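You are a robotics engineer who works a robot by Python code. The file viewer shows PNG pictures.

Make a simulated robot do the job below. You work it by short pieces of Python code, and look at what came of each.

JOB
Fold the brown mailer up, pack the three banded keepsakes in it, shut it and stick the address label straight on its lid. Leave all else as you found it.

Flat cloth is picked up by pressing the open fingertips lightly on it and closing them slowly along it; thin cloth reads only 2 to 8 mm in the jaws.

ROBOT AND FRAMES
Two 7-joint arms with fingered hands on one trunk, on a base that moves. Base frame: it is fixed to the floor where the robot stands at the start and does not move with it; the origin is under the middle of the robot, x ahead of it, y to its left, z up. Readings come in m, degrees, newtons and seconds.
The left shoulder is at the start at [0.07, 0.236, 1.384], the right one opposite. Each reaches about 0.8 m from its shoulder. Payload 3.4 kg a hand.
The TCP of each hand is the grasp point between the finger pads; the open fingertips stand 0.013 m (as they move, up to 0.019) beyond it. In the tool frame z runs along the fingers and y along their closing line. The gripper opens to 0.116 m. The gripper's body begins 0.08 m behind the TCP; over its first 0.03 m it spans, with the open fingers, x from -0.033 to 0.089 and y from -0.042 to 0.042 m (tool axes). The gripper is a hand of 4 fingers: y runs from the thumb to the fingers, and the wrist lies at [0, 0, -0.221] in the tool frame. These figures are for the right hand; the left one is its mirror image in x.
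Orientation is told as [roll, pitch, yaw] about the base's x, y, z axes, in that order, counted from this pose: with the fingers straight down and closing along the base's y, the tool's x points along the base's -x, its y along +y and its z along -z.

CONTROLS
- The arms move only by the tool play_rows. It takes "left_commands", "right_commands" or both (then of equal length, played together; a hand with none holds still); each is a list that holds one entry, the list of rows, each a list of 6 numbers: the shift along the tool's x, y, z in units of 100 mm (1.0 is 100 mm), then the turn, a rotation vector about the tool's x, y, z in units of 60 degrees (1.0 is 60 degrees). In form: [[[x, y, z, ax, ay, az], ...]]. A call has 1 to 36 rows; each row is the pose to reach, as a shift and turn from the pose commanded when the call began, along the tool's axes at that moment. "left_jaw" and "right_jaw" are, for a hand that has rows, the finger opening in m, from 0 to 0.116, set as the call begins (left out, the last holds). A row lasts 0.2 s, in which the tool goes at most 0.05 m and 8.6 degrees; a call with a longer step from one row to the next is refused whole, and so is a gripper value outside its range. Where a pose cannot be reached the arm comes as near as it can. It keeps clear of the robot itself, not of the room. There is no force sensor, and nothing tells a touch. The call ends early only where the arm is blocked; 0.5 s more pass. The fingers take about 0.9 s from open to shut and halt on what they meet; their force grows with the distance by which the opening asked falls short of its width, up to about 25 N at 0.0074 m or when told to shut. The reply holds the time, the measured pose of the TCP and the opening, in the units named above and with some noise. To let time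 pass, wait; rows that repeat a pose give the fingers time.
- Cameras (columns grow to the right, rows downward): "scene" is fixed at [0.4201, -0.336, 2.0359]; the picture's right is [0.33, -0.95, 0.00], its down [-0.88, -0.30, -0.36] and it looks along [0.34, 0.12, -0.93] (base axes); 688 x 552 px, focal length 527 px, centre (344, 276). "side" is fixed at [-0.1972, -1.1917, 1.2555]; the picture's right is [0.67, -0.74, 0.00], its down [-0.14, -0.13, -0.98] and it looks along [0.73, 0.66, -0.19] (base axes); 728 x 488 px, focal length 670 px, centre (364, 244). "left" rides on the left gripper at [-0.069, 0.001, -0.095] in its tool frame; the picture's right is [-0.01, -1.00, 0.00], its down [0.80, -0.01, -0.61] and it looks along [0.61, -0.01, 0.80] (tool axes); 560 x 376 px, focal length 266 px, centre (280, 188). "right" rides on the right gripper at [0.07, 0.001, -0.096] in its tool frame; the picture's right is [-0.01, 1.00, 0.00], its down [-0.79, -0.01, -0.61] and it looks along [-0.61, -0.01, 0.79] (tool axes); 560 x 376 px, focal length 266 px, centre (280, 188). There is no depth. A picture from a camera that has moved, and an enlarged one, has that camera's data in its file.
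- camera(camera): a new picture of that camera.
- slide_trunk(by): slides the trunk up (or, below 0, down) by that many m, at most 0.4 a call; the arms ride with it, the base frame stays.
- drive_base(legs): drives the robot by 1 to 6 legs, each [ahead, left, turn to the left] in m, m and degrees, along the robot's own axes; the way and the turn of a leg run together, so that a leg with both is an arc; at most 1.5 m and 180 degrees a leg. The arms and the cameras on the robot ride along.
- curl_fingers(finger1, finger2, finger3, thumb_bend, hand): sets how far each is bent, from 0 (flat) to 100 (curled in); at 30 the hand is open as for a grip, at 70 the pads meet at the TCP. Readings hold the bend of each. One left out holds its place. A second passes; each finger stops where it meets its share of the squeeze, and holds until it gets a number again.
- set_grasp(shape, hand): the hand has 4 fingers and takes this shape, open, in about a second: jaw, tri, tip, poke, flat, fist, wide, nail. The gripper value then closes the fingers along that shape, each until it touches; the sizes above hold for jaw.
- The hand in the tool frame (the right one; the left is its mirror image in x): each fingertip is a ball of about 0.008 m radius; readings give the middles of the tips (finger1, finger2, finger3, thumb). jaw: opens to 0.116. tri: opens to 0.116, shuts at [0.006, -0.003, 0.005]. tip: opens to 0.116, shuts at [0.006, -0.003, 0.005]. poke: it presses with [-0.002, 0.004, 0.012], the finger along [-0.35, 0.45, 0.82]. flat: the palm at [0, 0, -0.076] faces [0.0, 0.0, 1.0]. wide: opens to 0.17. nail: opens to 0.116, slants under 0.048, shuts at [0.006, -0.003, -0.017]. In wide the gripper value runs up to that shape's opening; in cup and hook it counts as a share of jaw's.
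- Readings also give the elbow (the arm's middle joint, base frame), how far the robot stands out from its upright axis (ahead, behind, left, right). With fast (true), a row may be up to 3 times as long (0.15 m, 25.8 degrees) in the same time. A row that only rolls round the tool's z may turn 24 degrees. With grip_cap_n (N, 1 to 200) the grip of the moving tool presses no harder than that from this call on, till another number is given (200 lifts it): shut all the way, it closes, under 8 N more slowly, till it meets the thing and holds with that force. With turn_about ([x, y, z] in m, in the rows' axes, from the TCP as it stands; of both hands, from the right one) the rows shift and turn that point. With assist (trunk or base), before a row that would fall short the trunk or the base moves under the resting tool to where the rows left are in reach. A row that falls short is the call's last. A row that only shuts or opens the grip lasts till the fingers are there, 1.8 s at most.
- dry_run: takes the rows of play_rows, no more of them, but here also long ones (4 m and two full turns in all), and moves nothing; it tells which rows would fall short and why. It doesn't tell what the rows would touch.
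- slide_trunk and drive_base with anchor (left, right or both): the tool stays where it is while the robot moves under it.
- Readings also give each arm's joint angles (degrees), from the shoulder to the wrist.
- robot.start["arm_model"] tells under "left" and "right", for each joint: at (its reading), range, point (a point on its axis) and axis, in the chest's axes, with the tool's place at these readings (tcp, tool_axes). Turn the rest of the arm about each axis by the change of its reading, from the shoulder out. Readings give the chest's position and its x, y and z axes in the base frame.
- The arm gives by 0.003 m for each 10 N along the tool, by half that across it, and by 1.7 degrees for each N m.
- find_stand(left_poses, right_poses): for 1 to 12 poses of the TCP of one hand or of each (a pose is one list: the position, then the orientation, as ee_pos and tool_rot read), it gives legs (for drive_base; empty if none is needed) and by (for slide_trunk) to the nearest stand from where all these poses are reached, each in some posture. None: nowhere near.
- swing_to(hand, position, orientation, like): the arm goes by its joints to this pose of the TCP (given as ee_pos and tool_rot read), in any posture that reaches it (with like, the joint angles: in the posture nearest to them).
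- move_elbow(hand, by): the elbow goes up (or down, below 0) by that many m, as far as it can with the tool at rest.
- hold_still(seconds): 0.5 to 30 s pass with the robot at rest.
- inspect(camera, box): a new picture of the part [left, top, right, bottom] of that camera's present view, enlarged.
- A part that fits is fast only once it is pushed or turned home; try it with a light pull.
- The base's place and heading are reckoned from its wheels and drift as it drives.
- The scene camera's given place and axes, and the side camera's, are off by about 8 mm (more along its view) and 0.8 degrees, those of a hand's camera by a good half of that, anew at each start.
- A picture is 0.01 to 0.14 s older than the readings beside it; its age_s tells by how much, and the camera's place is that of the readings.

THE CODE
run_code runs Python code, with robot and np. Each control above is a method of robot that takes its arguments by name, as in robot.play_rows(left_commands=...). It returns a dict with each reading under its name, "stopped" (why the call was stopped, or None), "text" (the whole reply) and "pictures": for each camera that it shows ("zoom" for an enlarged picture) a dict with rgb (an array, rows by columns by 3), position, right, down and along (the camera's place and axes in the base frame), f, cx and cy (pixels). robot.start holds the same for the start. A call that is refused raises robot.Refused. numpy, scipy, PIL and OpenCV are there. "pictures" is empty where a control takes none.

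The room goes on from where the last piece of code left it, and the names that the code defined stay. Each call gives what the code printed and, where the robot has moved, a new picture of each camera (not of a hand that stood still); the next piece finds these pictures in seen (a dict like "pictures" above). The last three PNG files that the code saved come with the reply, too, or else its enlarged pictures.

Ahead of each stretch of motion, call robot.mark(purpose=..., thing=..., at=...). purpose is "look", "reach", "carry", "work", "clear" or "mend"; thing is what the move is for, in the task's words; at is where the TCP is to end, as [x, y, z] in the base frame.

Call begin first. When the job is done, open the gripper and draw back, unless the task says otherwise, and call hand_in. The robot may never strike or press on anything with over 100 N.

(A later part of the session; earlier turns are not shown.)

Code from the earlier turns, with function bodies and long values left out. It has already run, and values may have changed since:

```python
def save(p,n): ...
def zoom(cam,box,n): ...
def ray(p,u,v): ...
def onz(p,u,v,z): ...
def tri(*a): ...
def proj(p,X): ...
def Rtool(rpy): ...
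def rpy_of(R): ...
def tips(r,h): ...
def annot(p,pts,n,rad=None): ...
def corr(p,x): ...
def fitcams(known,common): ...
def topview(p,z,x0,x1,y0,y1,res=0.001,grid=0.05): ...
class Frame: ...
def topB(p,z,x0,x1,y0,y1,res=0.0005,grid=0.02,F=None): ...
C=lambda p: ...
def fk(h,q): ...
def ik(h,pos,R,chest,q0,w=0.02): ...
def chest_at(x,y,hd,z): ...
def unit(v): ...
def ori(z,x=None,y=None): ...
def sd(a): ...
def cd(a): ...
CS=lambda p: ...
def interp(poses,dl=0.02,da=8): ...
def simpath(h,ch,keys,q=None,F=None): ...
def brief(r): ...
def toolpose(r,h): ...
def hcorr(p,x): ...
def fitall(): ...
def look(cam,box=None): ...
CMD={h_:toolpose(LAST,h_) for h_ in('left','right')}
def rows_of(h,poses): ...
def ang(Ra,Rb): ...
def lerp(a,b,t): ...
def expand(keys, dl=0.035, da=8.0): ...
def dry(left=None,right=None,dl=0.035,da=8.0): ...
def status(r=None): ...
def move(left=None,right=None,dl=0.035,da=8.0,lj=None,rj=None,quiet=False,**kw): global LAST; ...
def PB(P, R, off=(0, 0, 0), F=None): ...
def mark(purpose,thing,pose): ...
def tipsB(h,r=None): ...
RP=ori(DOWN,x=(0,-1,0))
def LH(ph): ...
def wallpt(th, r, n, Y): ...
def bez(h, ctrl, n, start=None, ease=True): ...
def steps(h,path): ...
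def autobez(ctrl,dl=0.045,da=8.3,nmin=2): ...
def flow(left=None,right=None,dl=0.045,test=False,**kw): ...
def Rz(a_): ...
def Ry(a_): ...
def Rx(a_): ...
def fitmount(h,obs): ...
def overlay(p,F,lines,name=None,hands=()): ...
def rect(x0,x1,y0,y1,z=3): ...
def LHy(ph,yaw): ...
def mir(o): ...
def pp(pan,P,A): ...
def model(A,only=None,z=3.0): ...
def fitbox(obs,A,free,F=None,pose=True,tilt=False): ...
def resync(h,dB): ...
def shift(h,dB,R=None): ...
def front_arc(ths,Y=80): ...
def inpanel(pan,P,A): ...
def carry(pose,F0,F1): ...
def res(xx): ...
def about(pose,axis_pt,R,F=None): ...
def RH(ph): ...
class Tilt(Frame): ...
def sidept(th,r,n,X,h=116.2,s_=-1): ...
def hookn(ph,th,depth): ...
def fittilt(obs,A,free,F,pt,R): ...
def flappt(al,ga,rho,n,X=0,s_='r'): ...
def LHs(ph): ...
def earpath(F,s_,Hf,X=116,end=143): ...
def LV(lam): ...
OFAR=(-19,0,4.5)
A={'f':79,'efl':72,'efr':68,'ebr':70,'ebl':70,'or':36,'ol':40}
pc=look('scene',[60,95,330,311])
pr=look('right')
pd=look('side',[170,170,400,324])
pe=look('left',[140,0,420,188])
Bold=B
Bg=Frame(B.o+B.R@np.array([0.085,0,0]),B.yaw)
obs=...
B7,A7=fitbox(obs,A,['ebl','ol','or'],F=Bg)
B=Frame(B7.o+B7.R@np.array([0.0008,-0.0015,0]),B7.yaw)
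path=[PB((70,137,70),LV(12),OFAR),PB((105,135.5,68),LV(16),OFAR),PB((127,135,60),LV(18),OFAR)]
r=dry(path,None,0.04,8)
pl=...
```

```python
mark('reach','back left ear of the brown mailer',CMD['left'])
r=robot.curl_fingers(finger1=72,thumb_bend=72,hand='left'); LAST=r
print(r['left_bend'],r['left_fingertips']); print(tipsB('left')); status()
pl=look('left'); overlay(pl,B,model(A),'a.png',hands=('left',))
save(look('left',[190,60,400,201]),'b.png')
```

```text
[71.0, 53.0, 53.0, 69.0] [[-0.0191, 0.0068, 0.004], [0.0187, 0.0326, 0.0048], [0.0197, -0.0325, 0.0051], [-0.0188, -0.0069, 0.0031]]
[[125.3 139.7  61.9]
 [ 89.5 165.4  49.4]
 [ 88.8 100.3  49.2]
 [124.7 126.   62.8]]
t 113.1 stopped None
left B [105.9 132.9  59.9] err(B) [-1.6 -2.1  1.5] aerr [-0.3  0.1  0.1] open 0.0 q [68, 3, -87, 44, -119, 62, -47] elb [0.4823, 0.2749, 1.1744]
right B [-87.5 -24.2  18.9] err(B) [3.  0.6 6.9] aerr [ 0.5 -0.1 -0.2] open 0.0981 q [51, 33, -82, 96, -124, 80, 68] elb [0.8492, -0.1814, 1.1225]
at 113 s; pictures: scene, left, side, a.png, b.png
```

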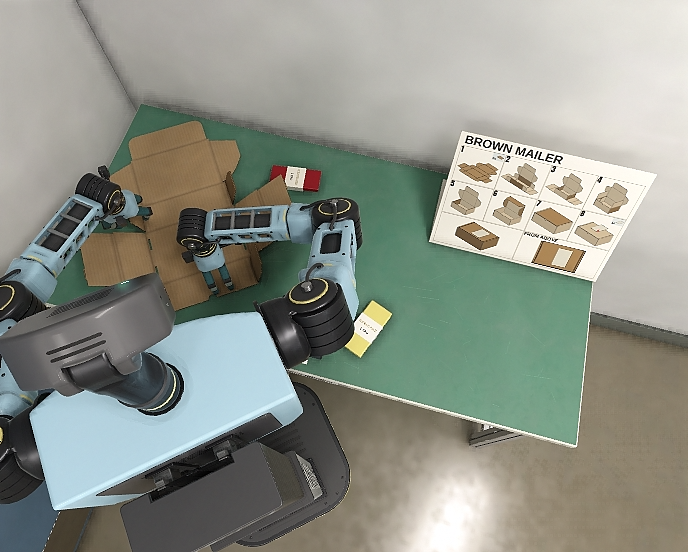

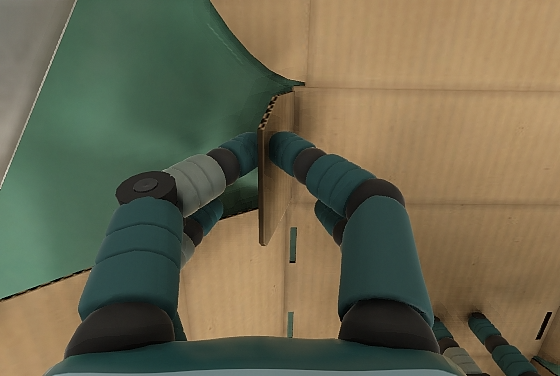

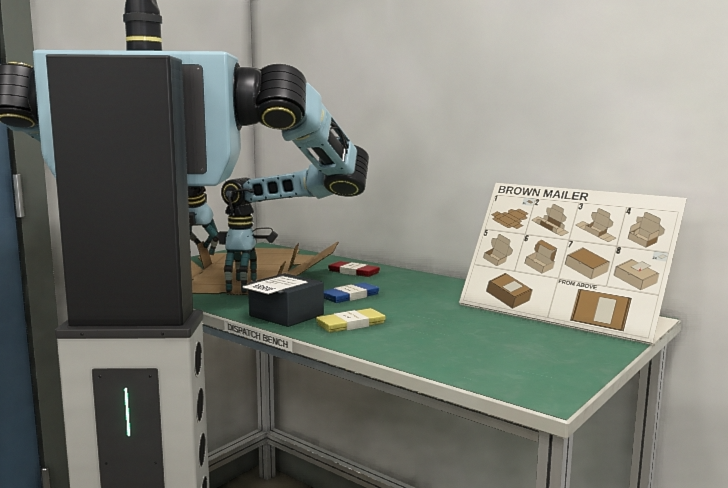

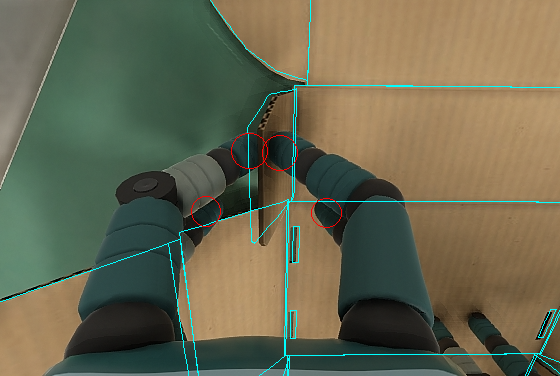

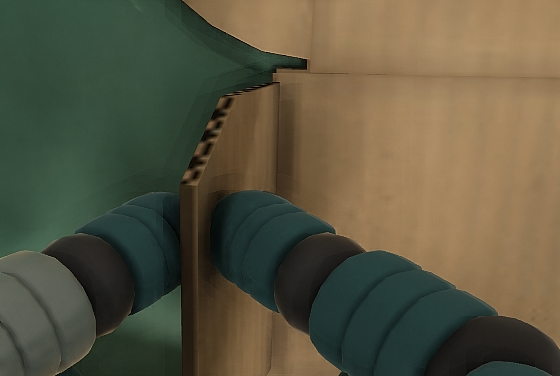

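```python
UE,RE=63.1,48.7; EOFF=np.array([1.8,1.5,-2.0])
def earpt(th,ea=90): 
    u=UE*sd(ea); return np.array([76.3+RE*cd(th)-u*sd(th),116.2+UE*cd(ea),1.5+RE*sd(th)+u*cd(th)])
path=[PB(earpt(th,ea)+EOFF,LV(18),OFAR) for th,ea in [(3,81),(9,87),(16,90),(24,90),(32,90),(40,90)]]
r=dry(path,None,0.04,8)
if 'every row' in r['text']:
    mark('work','back wall of the brown mailer',PB(earpt(73)+EOFF,LV(18),OFAR))
    move(path,None,0.04,8)
    print(tipsB('left'),earpt(40)); A.update(b=40,ebl=90)
    pl=look('left'); overlay(pl,B,model(A),'a.png',hands=('left',))
    overlay(look('side',[170,150,400,304]),B,model(A),'b.png')
    overlay(look('scene',[60,95,330,311]),B,model(A),'c.png')
```

```text
6 rows: every row is in reach
left fingertips at the last pose, as now bent (base frame): [[0.808, 0.329, 0.899], [0.764, 0.326, 0.886], [0.806, 0.275, 0.886], [0.817, 0.318, 0.899]]
t 115.0 stopped None
left B [ 57.6 117.5  78.4] err(B) [ 2.2 -0.2  0.9] aerr [-0.2 -0.1  0.1] open 0.0 q [69, 13, -90, 69, -123, 68, -33] elb [0.4474, 0.3067, 1.1775]
right B [-89.3 -24.5  17. ] err(B) [1.2 0.3 5. ] aerr [-0.2 -0.3  0.3] open 0.0998 q [51, 32, -82, 96, -124, 80, 68] elb [0.8488, -0.1824, 1.1238]
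[[ 76.9 124.4  80.5]
 [ 41.2 150.1  67.9]
 [ 40.5  85.   67.5]
 [ 76.4 110.7  81.3]] [ 73.0465 116.2     81.1412]
at 115 s; pictures: scene, left, side, a.png, b.png, c.png
```

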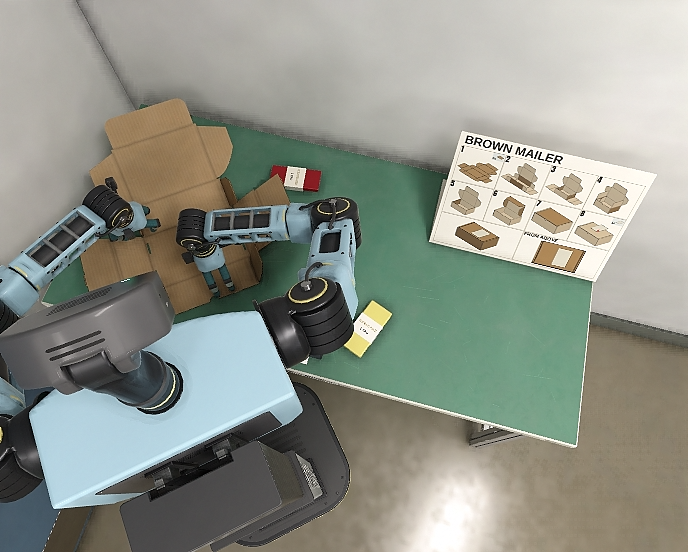

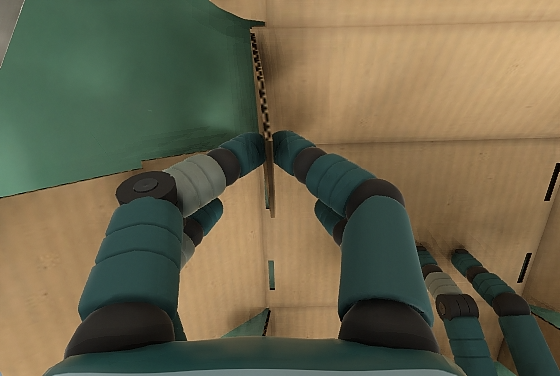

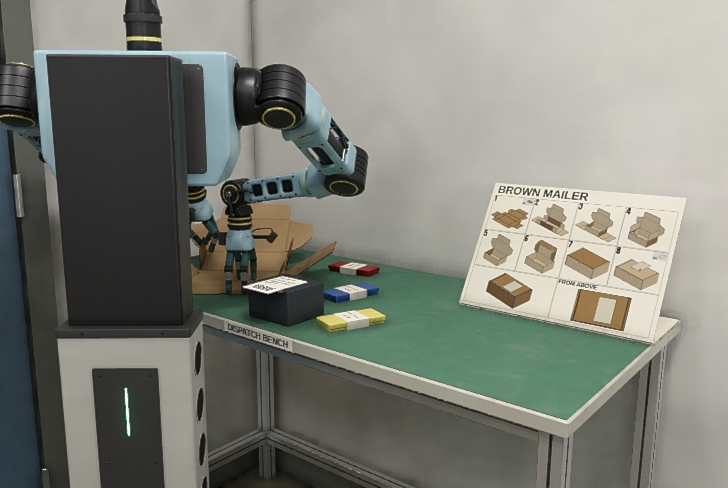

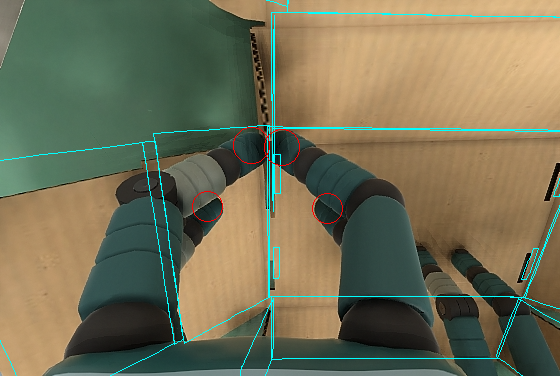

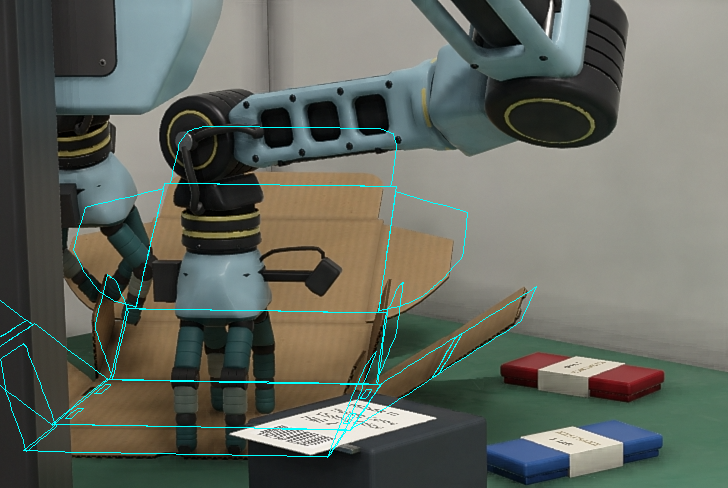

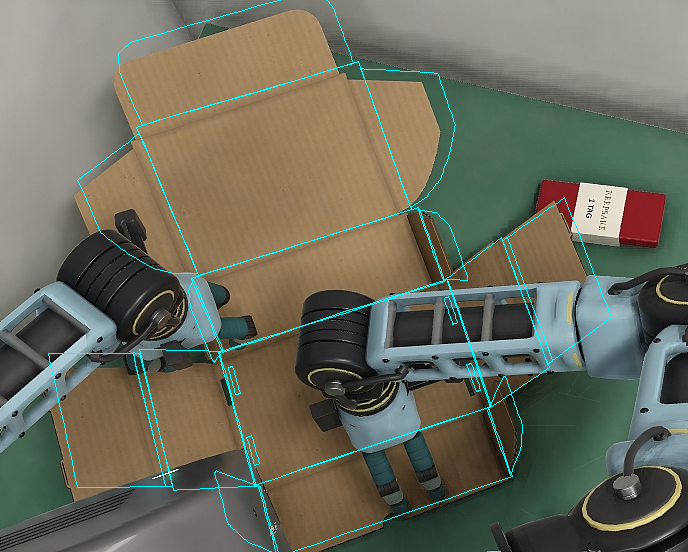

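```python
pl=look('left'); pr=look('right'); pc=look('scene',[60,95,330,311]); pd=look('side',[170,150,400,304])
pe=look('left',[160,0,400,161]); pf=look('left',[200,180,420,328])
save(pe,'a.png'); save(pf,'b.png'); save(pr,'c.png')
```

```text
at 115 s; pictures: a.png, b.png, c.png
```

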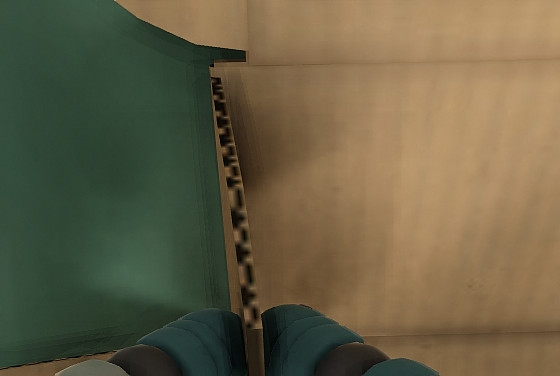

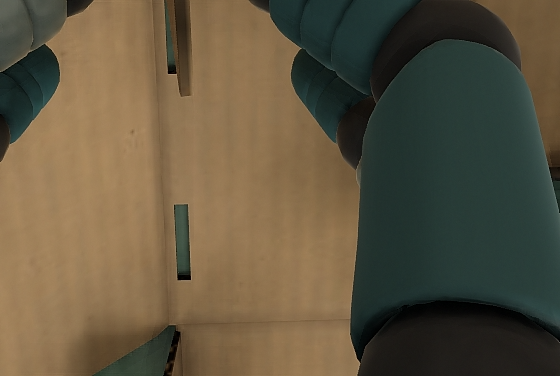

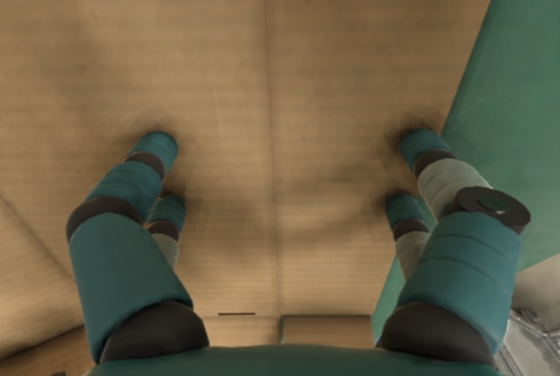

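```python
obs=[(pf,'base',(-24,110,3),(188,204)),(pf,'base',(-24,115,3),(174,204.5)),(pf,'base',(-56,110,3),(190.5,279.5)),(pf,'base',(-56,115,3),(177.5,280)),(pf,'base',(24,115,3),(168,74)),
(pl,'base',(56,-110,3),(556,164)),(pl,'base',(24,-110,3),(544,201)),(pl,'base',(-24,-110,3),(526,253)),(pl,'base',(-56,-110,3),(517,283)),
(pr,'base',(-24,115,3),(218,313)),(pr,'base',(-56,115,3),(255,313)),
(pe,'b',(154.8,108.3,3),(246,62)),(pe,'ebl',(136.5,187.5,3),(261,328)),(pf,'ebl',(83,187.5,3),(190,95)),
(pc,'tuck',(303.5,-103.2,3),(339,73)),(pc,'dr',(272.8,-177.3,3),(421,82)),(pc,'dl',(272.8,177.3,3),(75,196)),(pc,'ir',(70.4,-280.8,3),(554,201))]
Bg=Frame(B.o+B.R@np.array([-0.01,0,0]),B.yaw+2)
B8,A8=fitbox(obs,dict(A,b=33),['ebl','b','or','lid'],F=Bg)
print(B8.o,B8.yaw,(B.l(B8.o)*1000).round(1))
P=B8.l(tips(LAST,'left'))*1000; pm=(P[0]+P[3])/2; print(pm.round(1),inpanel('ebl',pm,A8).round(1))
print((B8.l(tips(LAST,'right'))*1000).round(1))
overlay(pl,B8,model(A8),'b.png',hands=('left',));overlay(pc,B8,model(A8),'c.png');overlay(pd,B8,model(A8),'a.png')
```

```text
pose shift [2.4 6.  0. ] {'ebl': np.float64(97.1), 'b': np.float64(30.3), 'or': np.float64(33.7), 'lid': np.float64(-0.1)} res [-0.6 -1.4 -0.9 -1.5 -0.6 -1.2 -1.  -1.2 -0.7 -0.9  0.  -1.8 -0.9 -0.1  0.2 -1.1 -1.1 -0.8  4.2 -2.3  4.7 -2.4 -0.1  0.1 -0.3  0.2  0.2 -0.7  2.2  1.3  2.7
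 -1.1 -1.2  0.2  0.9 -2. ]
[0.821  0.1855 0.818 ] 41.9869372005833 [-7.8  6.1  0. ]
[ 88.4 108.3  80.9] [126.8 179.2   1.6]
[[-140.9  -45.4   12.5]
 [-142.7   -7.7   12.9]
 [ -20.7   -9.8   13.7]
 [ -25.2  -46.2   12.7]]
at 115 s; pictures: b.png, c.png, a.png
```

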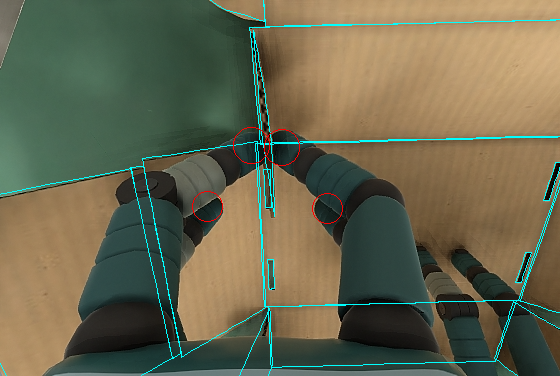

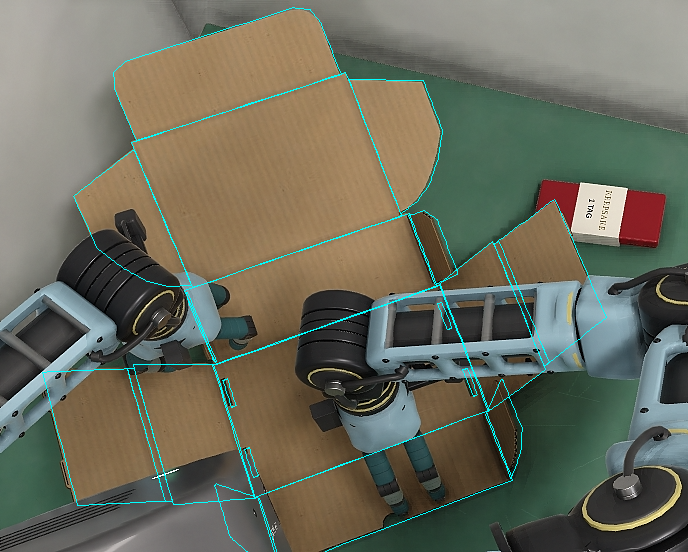

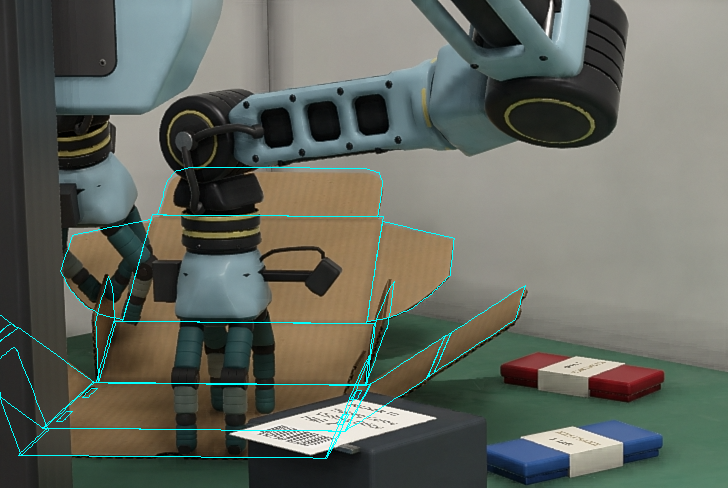

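```python
B=B8; A.update(A8); UE,RE=63.0,50.0; EOFF=np.array([0,0,-1.5])
path=[PB(earpt(th,ea)+EOFF,LV(18),OFAR) for th,ea in [(33,95),(41,92),(49,90),(57,90),(65,90),(73,90)]]
rp=[shift('right',(0,0,-3))]*len(path)
r=dry(path,rp,0.04,8)
if 'every row' in r['text']:
    mark('work','back wall of the brown mailer',path[-1])
    move(path,rp,0.04,8)
    print(tipsB('left'),earpt(73)); A.update(b=73,ebl=90)
    pl=look('left'); overlay(pl,B,model(A),'a.png',hands=('left',))
    pd=look('side',[150,110,420,291]); overlay(pd,B,model(A),'b.png')
    pc=look('scene',[60,95,330,311]); overlay(pc,B,model(A),'c.png')
```

```text
6 rows: every row is in reach
left fingertips at the last pose, as now bent (base frame): [[0.761, 0.297, 0.886], [0.717, 0.292, 0.873], [0.761, 0.243, 0.873], [0.771, 0.286, 0.886]]
right fingertips at the last pose, as now bent (base frame): [[0.745, 0.056, 0.823], [0.719, 0.084, 0.823], [0.812, 0.163, 0.823], [0.833, 0.132, 0.822]]
t 116.8 stopped None
left B [ 10.8 116.1  65.7] err(B) [-0.4 -0.1  1.1] aerr [-0.2 -0.2 -0. ] open 0.0 q [66, 20, -92, 86, -129, 71, -20] elb [0.4153, 0.3237, 1.1658]
right B [-82.6 -27.6  17.5] err(B) [1.1 0.3 8.5] aerr [-0.2 -0.2  0.5] open 0.1028 q [51, 32, -82, 96, -124, 80, 68] elb [0.8477, -0.1793, 1.1254]
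[[ 30.2 122.9  67.8]
 [ -5.5 148.7  55.2]
 [ -6.4  83.6  54.8]
 [ 29.6 109.2  68.6]] [ 30.6714 116.2     67.7347]
at 117 s; pictures: scene, left, side, a.png, b.png, c.png
```

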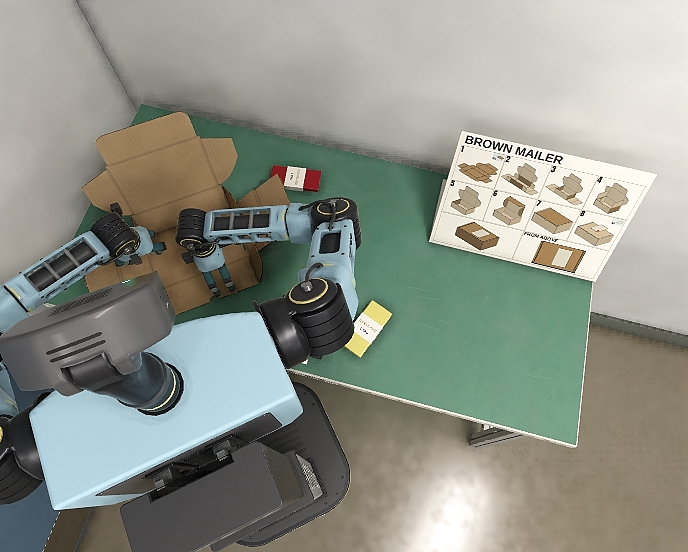

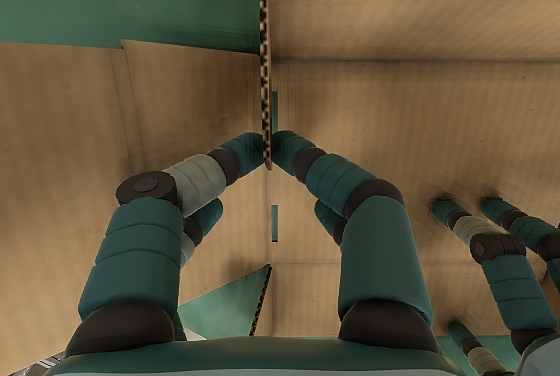

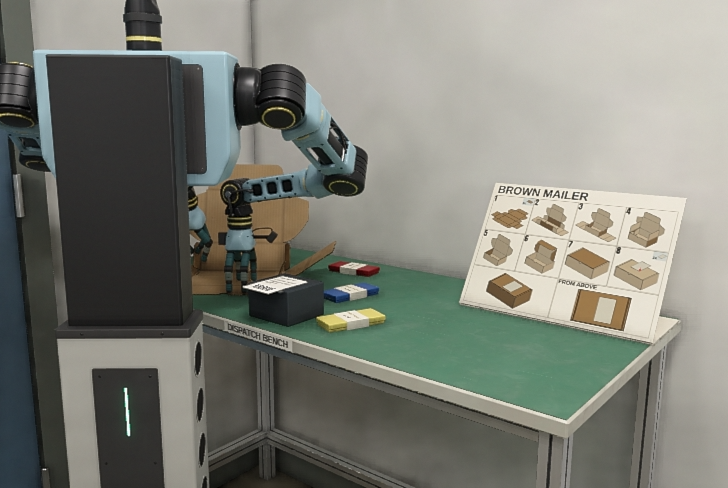

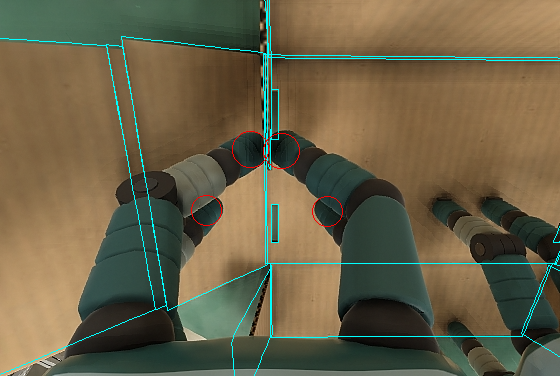

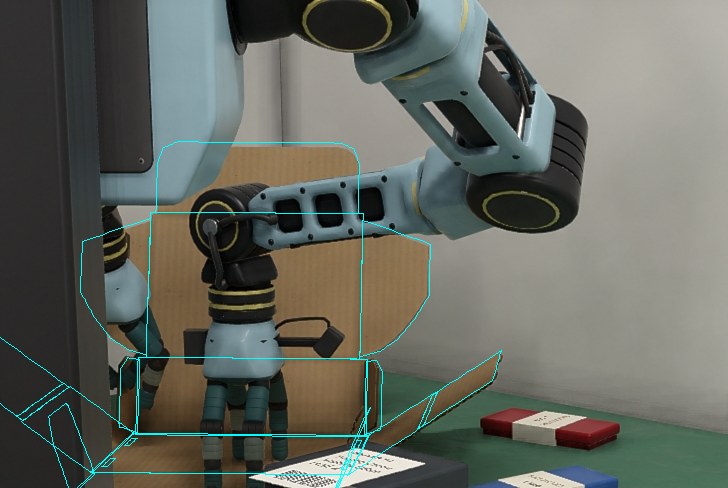

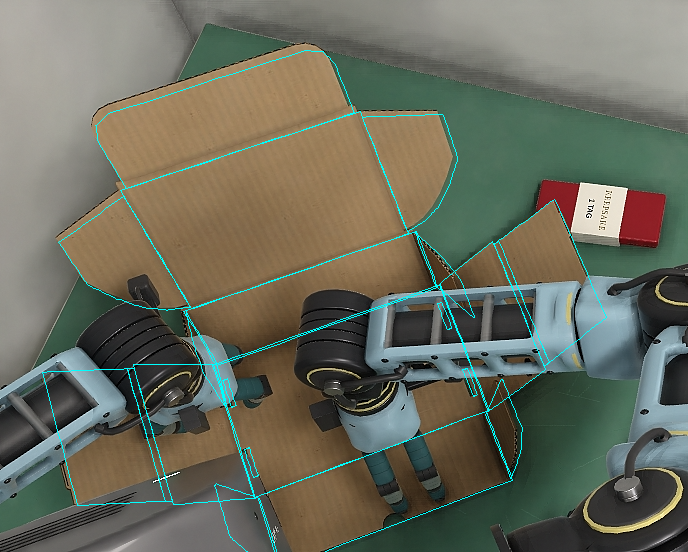

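```python
A.update(b=71.5)
path=[shift('right',(0,0,z_)) for z_ in (14,30,48,66,84)]
r=dry(None,path,0.04,8)
if 'every row' in r['text']:
    mark('clear','floor and front wall of the brown mailer',path[-1])
    move(None,path,0.04,8)
    print(tipsB('left'),tipsB('right')); A.update(f=70)
    pl=look('left'); overlay(pl,B,model(A),'a.png',hands=('left',))
    pd=look('side',[150,170,380,324]); overlay(pd,B,model(A),'b.png')
    pr=look('right'); overlay(pr,B,model(A),'c.png')
```

```text
5 rows: every row is in reach
right fingertips at the last pose, as now bent (base frame): [[0.745, 0.056, 0.906], [0.72, 0.085, 0.906], [0.808, 0.16, 0.906], [0.833, 0.132, 0.906]]
t 118.4 stopped None
left B [ 11.5 116.9  67.9] err(B) [0.3 0.7 3.3] aerr [-0.2 -0.2 -0. ] open 0.0 q [67, 21, -92, 86, -129, 71, -20] elb [0.4185, 0.3256, 1.1669]
right B [-83.5 -29.9  92. ] err(B) [ 0.2 -2.  -1. ] aerr [ 0.1 -0.2 -0.2] open 0.0994 q [56, 36, -77, 106, -118, 90, 71] elb [0.8628, -0.1861, 1.1499]
[[ 30.6 124.5  71. ]
 [ -4.7 149.5  57.4]
 [ -5.6  84.4  57. ]
 [ 30.3 110.   70.8]] [[-141.8  -47.4   87.5]
 [-140.9   -9.6   88.1]
 [ -25.9  -12.    87.1]
 [ -25.8  -49.5   87. ]]
at 118 s; pictures: scene, right, side, a.png, b.png, c.png
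```

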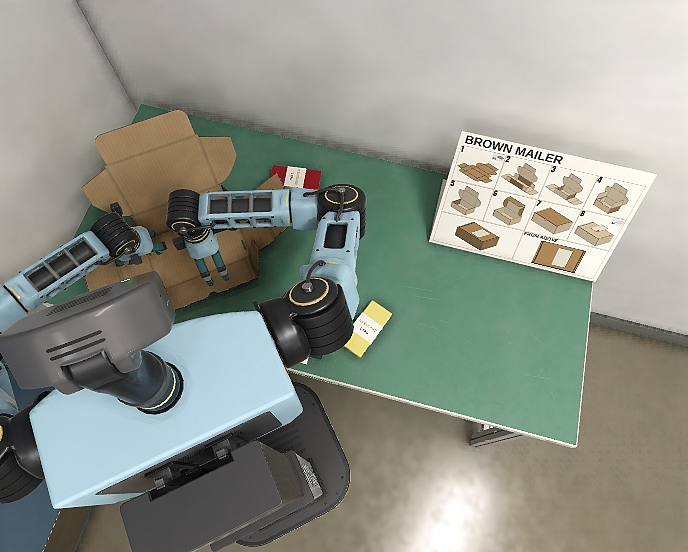

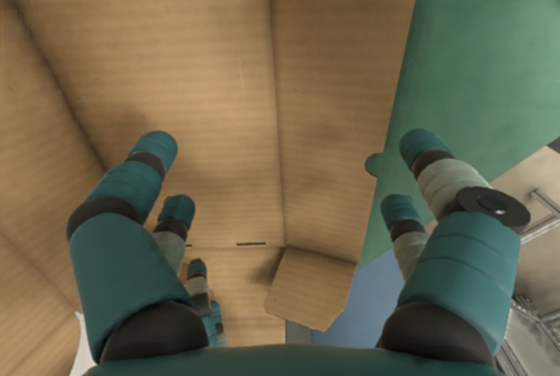

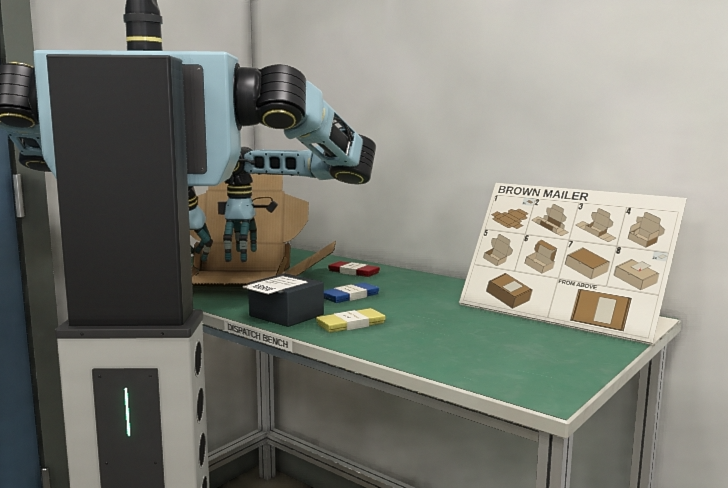

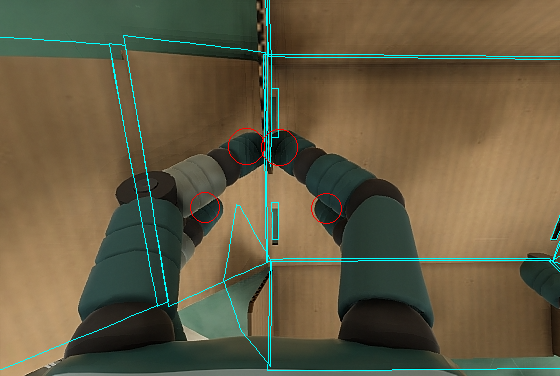

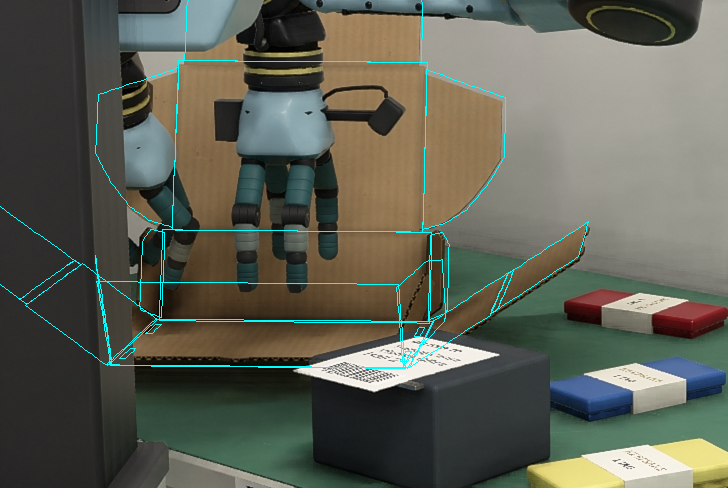

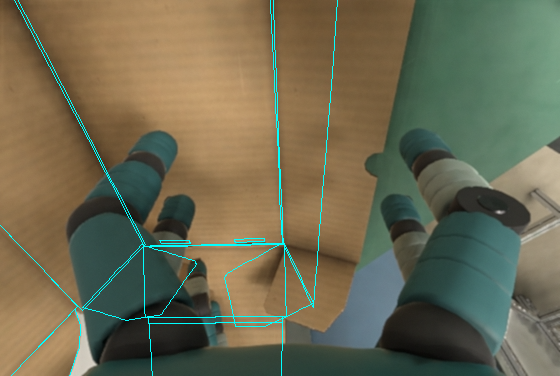

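```python
pl=look('left'); pr=look('right'); pc=look('scene',[190,170,330,310]); pd=look('side',[235,225,345,299])
save(pc,'a.png'); save(pd,'b.png'); pg=look('right',[200,200,400,335]); save(pg,'c.png')
print(LAST["right joints allow a turn about the tool's z of"], LAST["left joints allow a turn about the tool's z of"])
for h_ in('right',): print([(j.get('range')) for j in robot.start['arm_model'][h_]['joints']] if 'joints' in robot.start['arm_model'][h_] else robot.start['arm_model'][h_])
```

```text
Traceback (most recent call last):
  File "code88", line 3, in <module>
    print(LAST["right joints allow a turn about the tool's z of"], LAST["left joints allow a turn about the tool's z of"])
                                                                   ~~~~^^^^^^^^^^^^^^^^^^^^^^^^^^^^^^^^^^^^^^^^^^^^^^^^^^
KeyError: "left joints allow a turn about the tool's z of"
at 118 s; pictures: a.png, b.png, c.png
```

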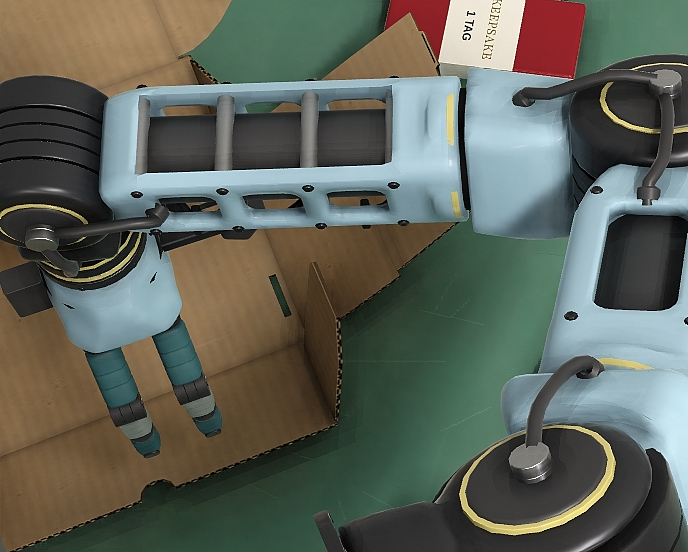

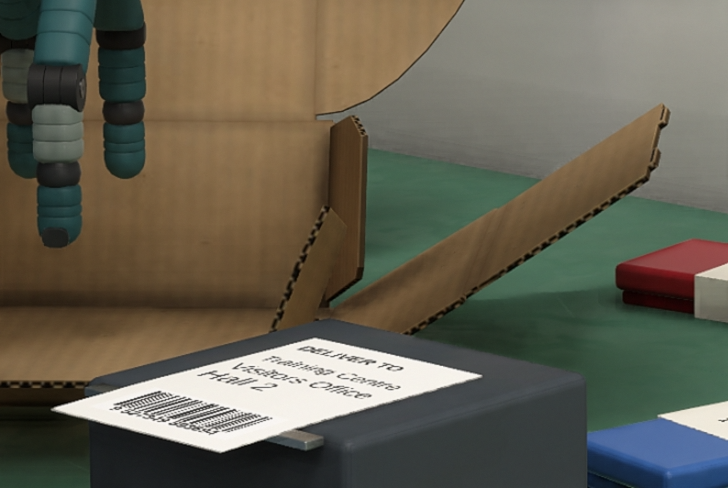

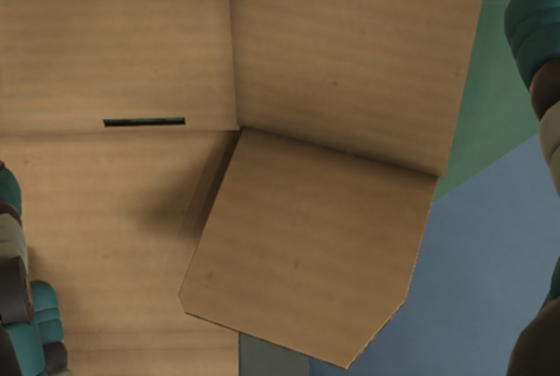

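```python
obs=[(pg,'base',(-24,115,3),(104,126)),(pg,'base',(-56,115,3),(185,124)),(pg,'efl',(-83,187.5,3),(185,313)),(pg,'efl',(-136.5,187.5,3),(347,367)),(pg,'f',(-152.5,116.2,3),(440,178)),
(pl,'base',(-24,110,3),(279,205)),(pl,'base',(-56,110,3),(278,243)),
(pc,'base',(-24,-110,3),(268,277)),(pc,'base',(-56,-110,3),(284,318)),(pc,'efr',(-83,-187.5,3),(315,263)),(pc,'efr',(-136.5,-187.5,3),(337,320)),(pc,'f',(-155,-116.2,3),(337,425)),(pc,'ir',(70.4,-280.8,3),(410,13)),
(pd,'efr',(-136.5,-187.5,3),(326,208)),(pd,'ebr',(136.5,-187.5,3),(361,135)),(pd,'ebr',(83,-187.5,3),(358,268)),(pd,'ir',(70.4,-280.8,3),(661,104)),(pd,'b',(154.8,-108.3,3),(316,121))]
B9,A9=fitbox(obs,dict(A,f=18),['f','efl','efr','ebr','b','or'])
print(B9.o,B9.yaw)
overlay(pc,B9,model(A9),'a.png');overlay(pd,B9,model(A9),'b.png')
print(LAST["right joints allow a turn about the tool's z of"])
def RV(lam,tilt=0): return Rx(tilt)@ori((sd(lam),0,-cd(lam)),x=(-1,0,0))
def RVf(lam,tilt=0): return Rx(tilt)@ori((sd(lam),0,-cd(lam)),x=(1,0,0))
print(RV(0,20)[:,2])
for nm,R_ in(('near',RV(10)),('far',RVf(15))):
    print(nm); dry(None,[PB((-80,-135,130),R_),PB((-65,-135,70),R_),PB((0,-116,30),R_),PB((0,-200,200),R_),PB((0,-310,70),Rx(15)@R_),PB((0,-116,40),R_)],0.1,20)
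```

```text
pose shift [-1.5  2.5  0.3] {'f': np.float64(20.7), 'efl': np.float64(74.1), 'efr': np.float64(69.9), 'ebr': np.float64(73.0), 'b': np.float64(67.4), 'or': np.float64(33.2)} res [ 0.2 -1.5  0.6 -1.4  1.2 -0.9 -0.4  0.2 -0.7 -1.1 -3.1 -0.4 -2.3 -1.1  0.5  0.1  0.7  0.4 -0.2 -0.1  0.5 -0.9  0.2 -0.5  0.7  0.2 -0.4 -0.   0.2  0.2 -0.2
  0.   0.4 -0.9 -0.1  0.7]
[0.8183 0.1864 0.818 ] 42.27775860169145
[130.0, -250.0]
[ 0.      0.342  -0.9397]
near
13 rows: every row is in reach
right fingertips at the last pose, as now bent (base frame): [[0.846, 0.13, 0.851], [0.874, 0.155, 0.857], [0.951, 0.069, 0.856], [0.924, 0.044, 0.85]]
far
13 rows: every row is in reach
right fingertips at the last pose, as now bent (base frame): [[0.951, 0.068, 0.859], [0.924, 0.044, 0.849], [0.847, 0.13, 0.848], [0.873, 0.154, 0.858]]
at 118 s; pictures: scene, side, a.png, b.png
```

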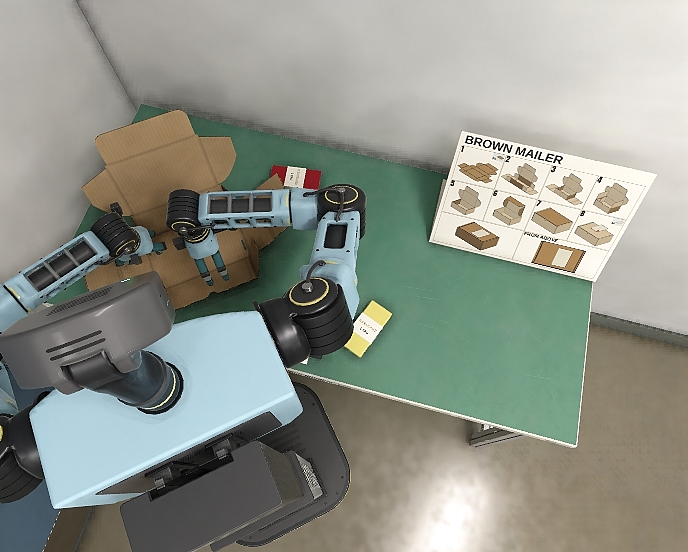

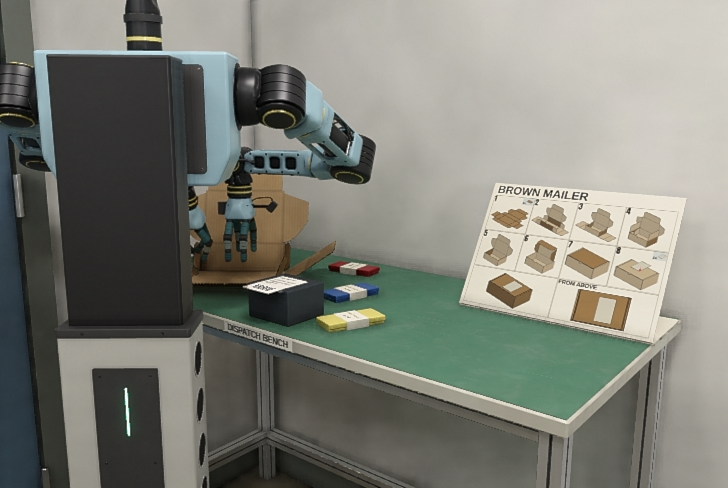

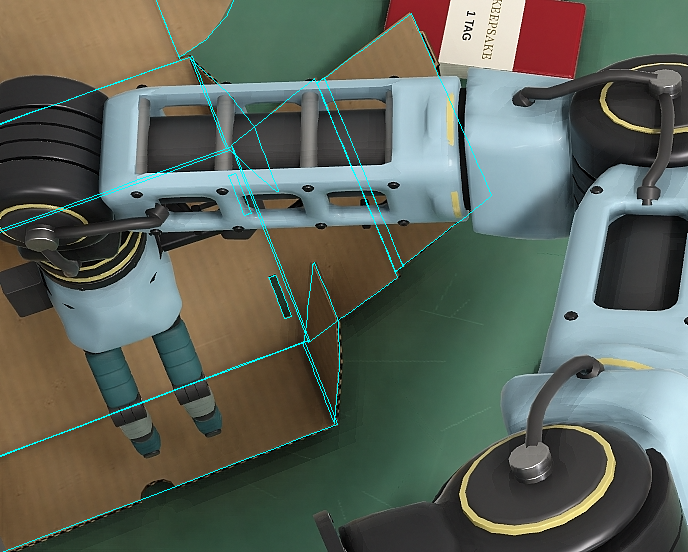

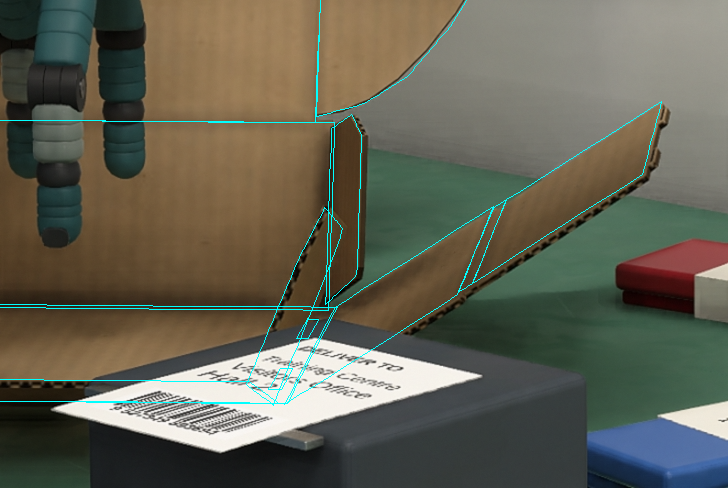

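```python
B=Frame(B9.o+B9.R@np.array([0.0005,-0.001,0]),B9.yaw); A.update(A9)
P=B.l(tips(LAST,'left'))*1000; pm=(P[0]+P[3])/2; print(pm.round(1),inpanel('ebl',pm,A).round(1),inpanel('ebl',pm,dict(A,b=70)).round(1))
ONEAR=(19,0,4.5)
def fearpt(th,ea=90,r_=24,u_=61):
    u=u_*sd(ea); return np.array([-76.3-r_*cd(th)+u*sd(th),-116.2-u_*cd(ea),1.5+r_*sd(th)+u*cd(th)])
g_=fearpt(20.7,70); print(g_)
R_=RV(10)
top=PB(g_+(-8,0,62),R_,ONEAR)
seg=bez('right',[PB((-83,-40,150),lerp((0,RP),(0,R_),0.35)[1]),top],13,ease=False)
seg+=[PB(g_+(-5,0,38),R_,ONEAR),PB(g_+(-2,0,16),R_,ONEAR),PB(g_,R_,ONEAR)]
n_=len(seg)
lp=[CMD['left']]*(n_-5)+[PB(earpt(th,ea)+EOFF,LV(18),OFAR) for th,ea in [(74,93),(75.5,96),(77,99),(78.5,102),(80,105)]]
print(steps('right',seg),steps('left',lp))
for q_ in seg: print((B.l(q_[0])*1000).round(0),end=' ')
r=dry(lp,seg,0.05,8.55)
```

```text
[ 32.  115.6  70.9] [123.4 183.7   2.1] [126.4 181.6   2.1]
[ -78.489  -137.0632   63.6042]
(np.float64(0.0242), np.float64(8.9)) (np.float64(0.0038), np.float64(0.3))
[-83. -31. 101.] [-83. -34. 109.] [-82. -39. 115.] [-82. -44. 121.] [-81. -50. 126.] [-80. -57. 130.] [-79. -66. 133.] [-78. -75. 135.] [-76. -85. 137.] [-74. -97. 137.] [ -73. -109.  137.] [ -71. -123.  135.] [ -69. -137.  133.] [ -66. -137.  109.] [ -63. -137.   87.] [ -61. -137.   71.] 17 rows: every row is in reach
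left fingertips at the last pose, as now bent (base frame): [[0.766, 0.281, 0.88], [0.722, 0.276, 0.866], [0.766, 0.227, 0.867], [0.775, 0.271, 0.879]]
right fingertips at the last pose, as now bent (base frame): [[0.814, 0.074, 0.882], [0.841, 0.099, 0.889], [0.919, 0.014, 0.888], [0.892, -0.011, 0.881]]
at 118 s; pictures: scene, side
```

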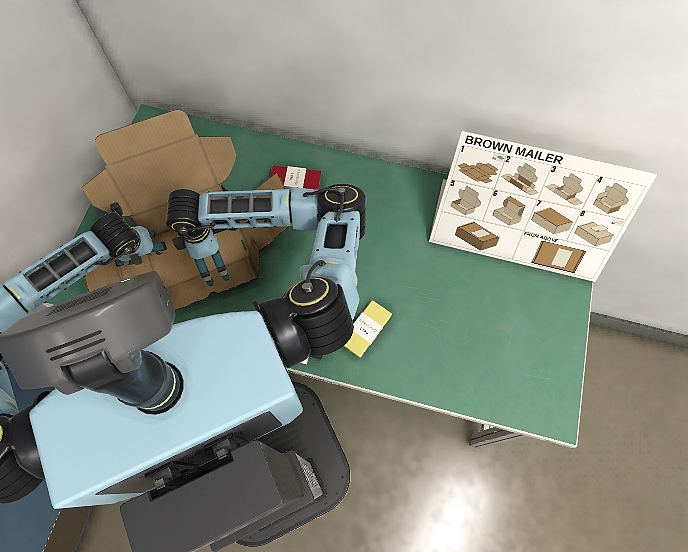

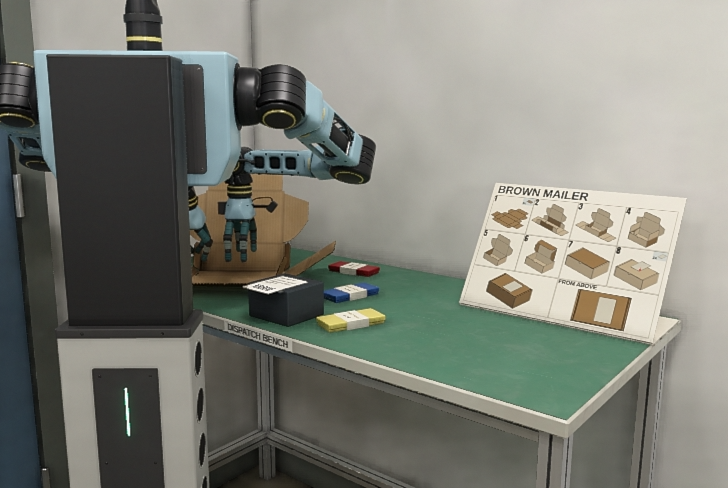

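```python
UE,RE=64.0,49.5
seg=bez('right',[PB((-83,-40,160),lerp((0,RP),(0,R_),0.48)[1]),top],12,ease=False)
seg+=[PB(g_+(-5,0,38),R_,ONEAR),PB(g_+(-2,0,16),R_,ONEAR),PB(g_,R_,ONEAR)]
n_=len(seg)
lp=[CMD['left']]*(n_-5)+[PB(earpt(th,ea)+EOFF,LV(18),OFAR) for th,ea in [(73,93),(74.5,96),(76,99),(78,102),(80,105)]]
print(steps('right',seg),steps('left',lp))
r=dry(lp,seg,0.05,8.55)
if 'every row' in r['text']:
    mark('mend','front right ear of the brown mailer, to raise the front wall again',seg[-1])
    move(lp,seg,0.05,8.55,rj=0.056)
    print(tipsB('left'),tipsB('right')); A.update(b=80,ebl=105)
    pl=look('left'); overlay(pl,B,model(A),'a.png',hands=('left',))
    pd=look('side',[170,190,360,317]); overlay(pd,B,model(A),'b.png')
    pr=look('right'); overlay(pr,B,model(A),'c.png',hands=('right',))
```

```text
(np.float64(0.0242), np.float64(7.8)) (np.float64(0.0041), np.float64(0.3))
15 rows: every row is in reach
left fingertips at the last pose, as now bent (base frame): [[0.765, 0.28, 0.88], [0.721, 0.275, 0.866], [0.766, 0.227, 0.866], [0.775, 0.27, 0.879]]
right fingertips at the last pose, as now bent (base frame): [[0.814, 0.074, 0.882], [0.841, 0.099, 0.889], [0.919, 0.014, 0.888], [0.892, -0.011, 0.881]]
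t 122.0 stopped None
left B [ 4.9 98.6 60.9] err(B) [ 0.3 -1.   3. ] aerr [-0.2 -0.2 -0.2] open 0.0 q [66, 18, -93, 85, -130, 72, -18] elb [0.4253, 0.3192, 1.1636]
right B [ -61.9 -136.7   70.7] err(B) [-1.3  0.4 -0.6] aerr [-0.1  0.1 -0.2] open 0.0558 q [40, 54, -64, 114, -130, 81, 148] elb [0.8606, -0.2866, 1.1403]
[[ 24.1 106.6  63.6]
 [-11.3 131.2  50.4]
 [-12.4  66.1  50. ]
 [ 23.5  92.2  62.8]] [[ -79.5 -100.1   63.5]
 [ -42.5  -99.9   69.3]
 [ -42.5 -173.    69.5]
 [ -79.2 -172.    64.5]]
at 122 s; pictures: scene, right, left, side, a.png, b.png, c.png
```

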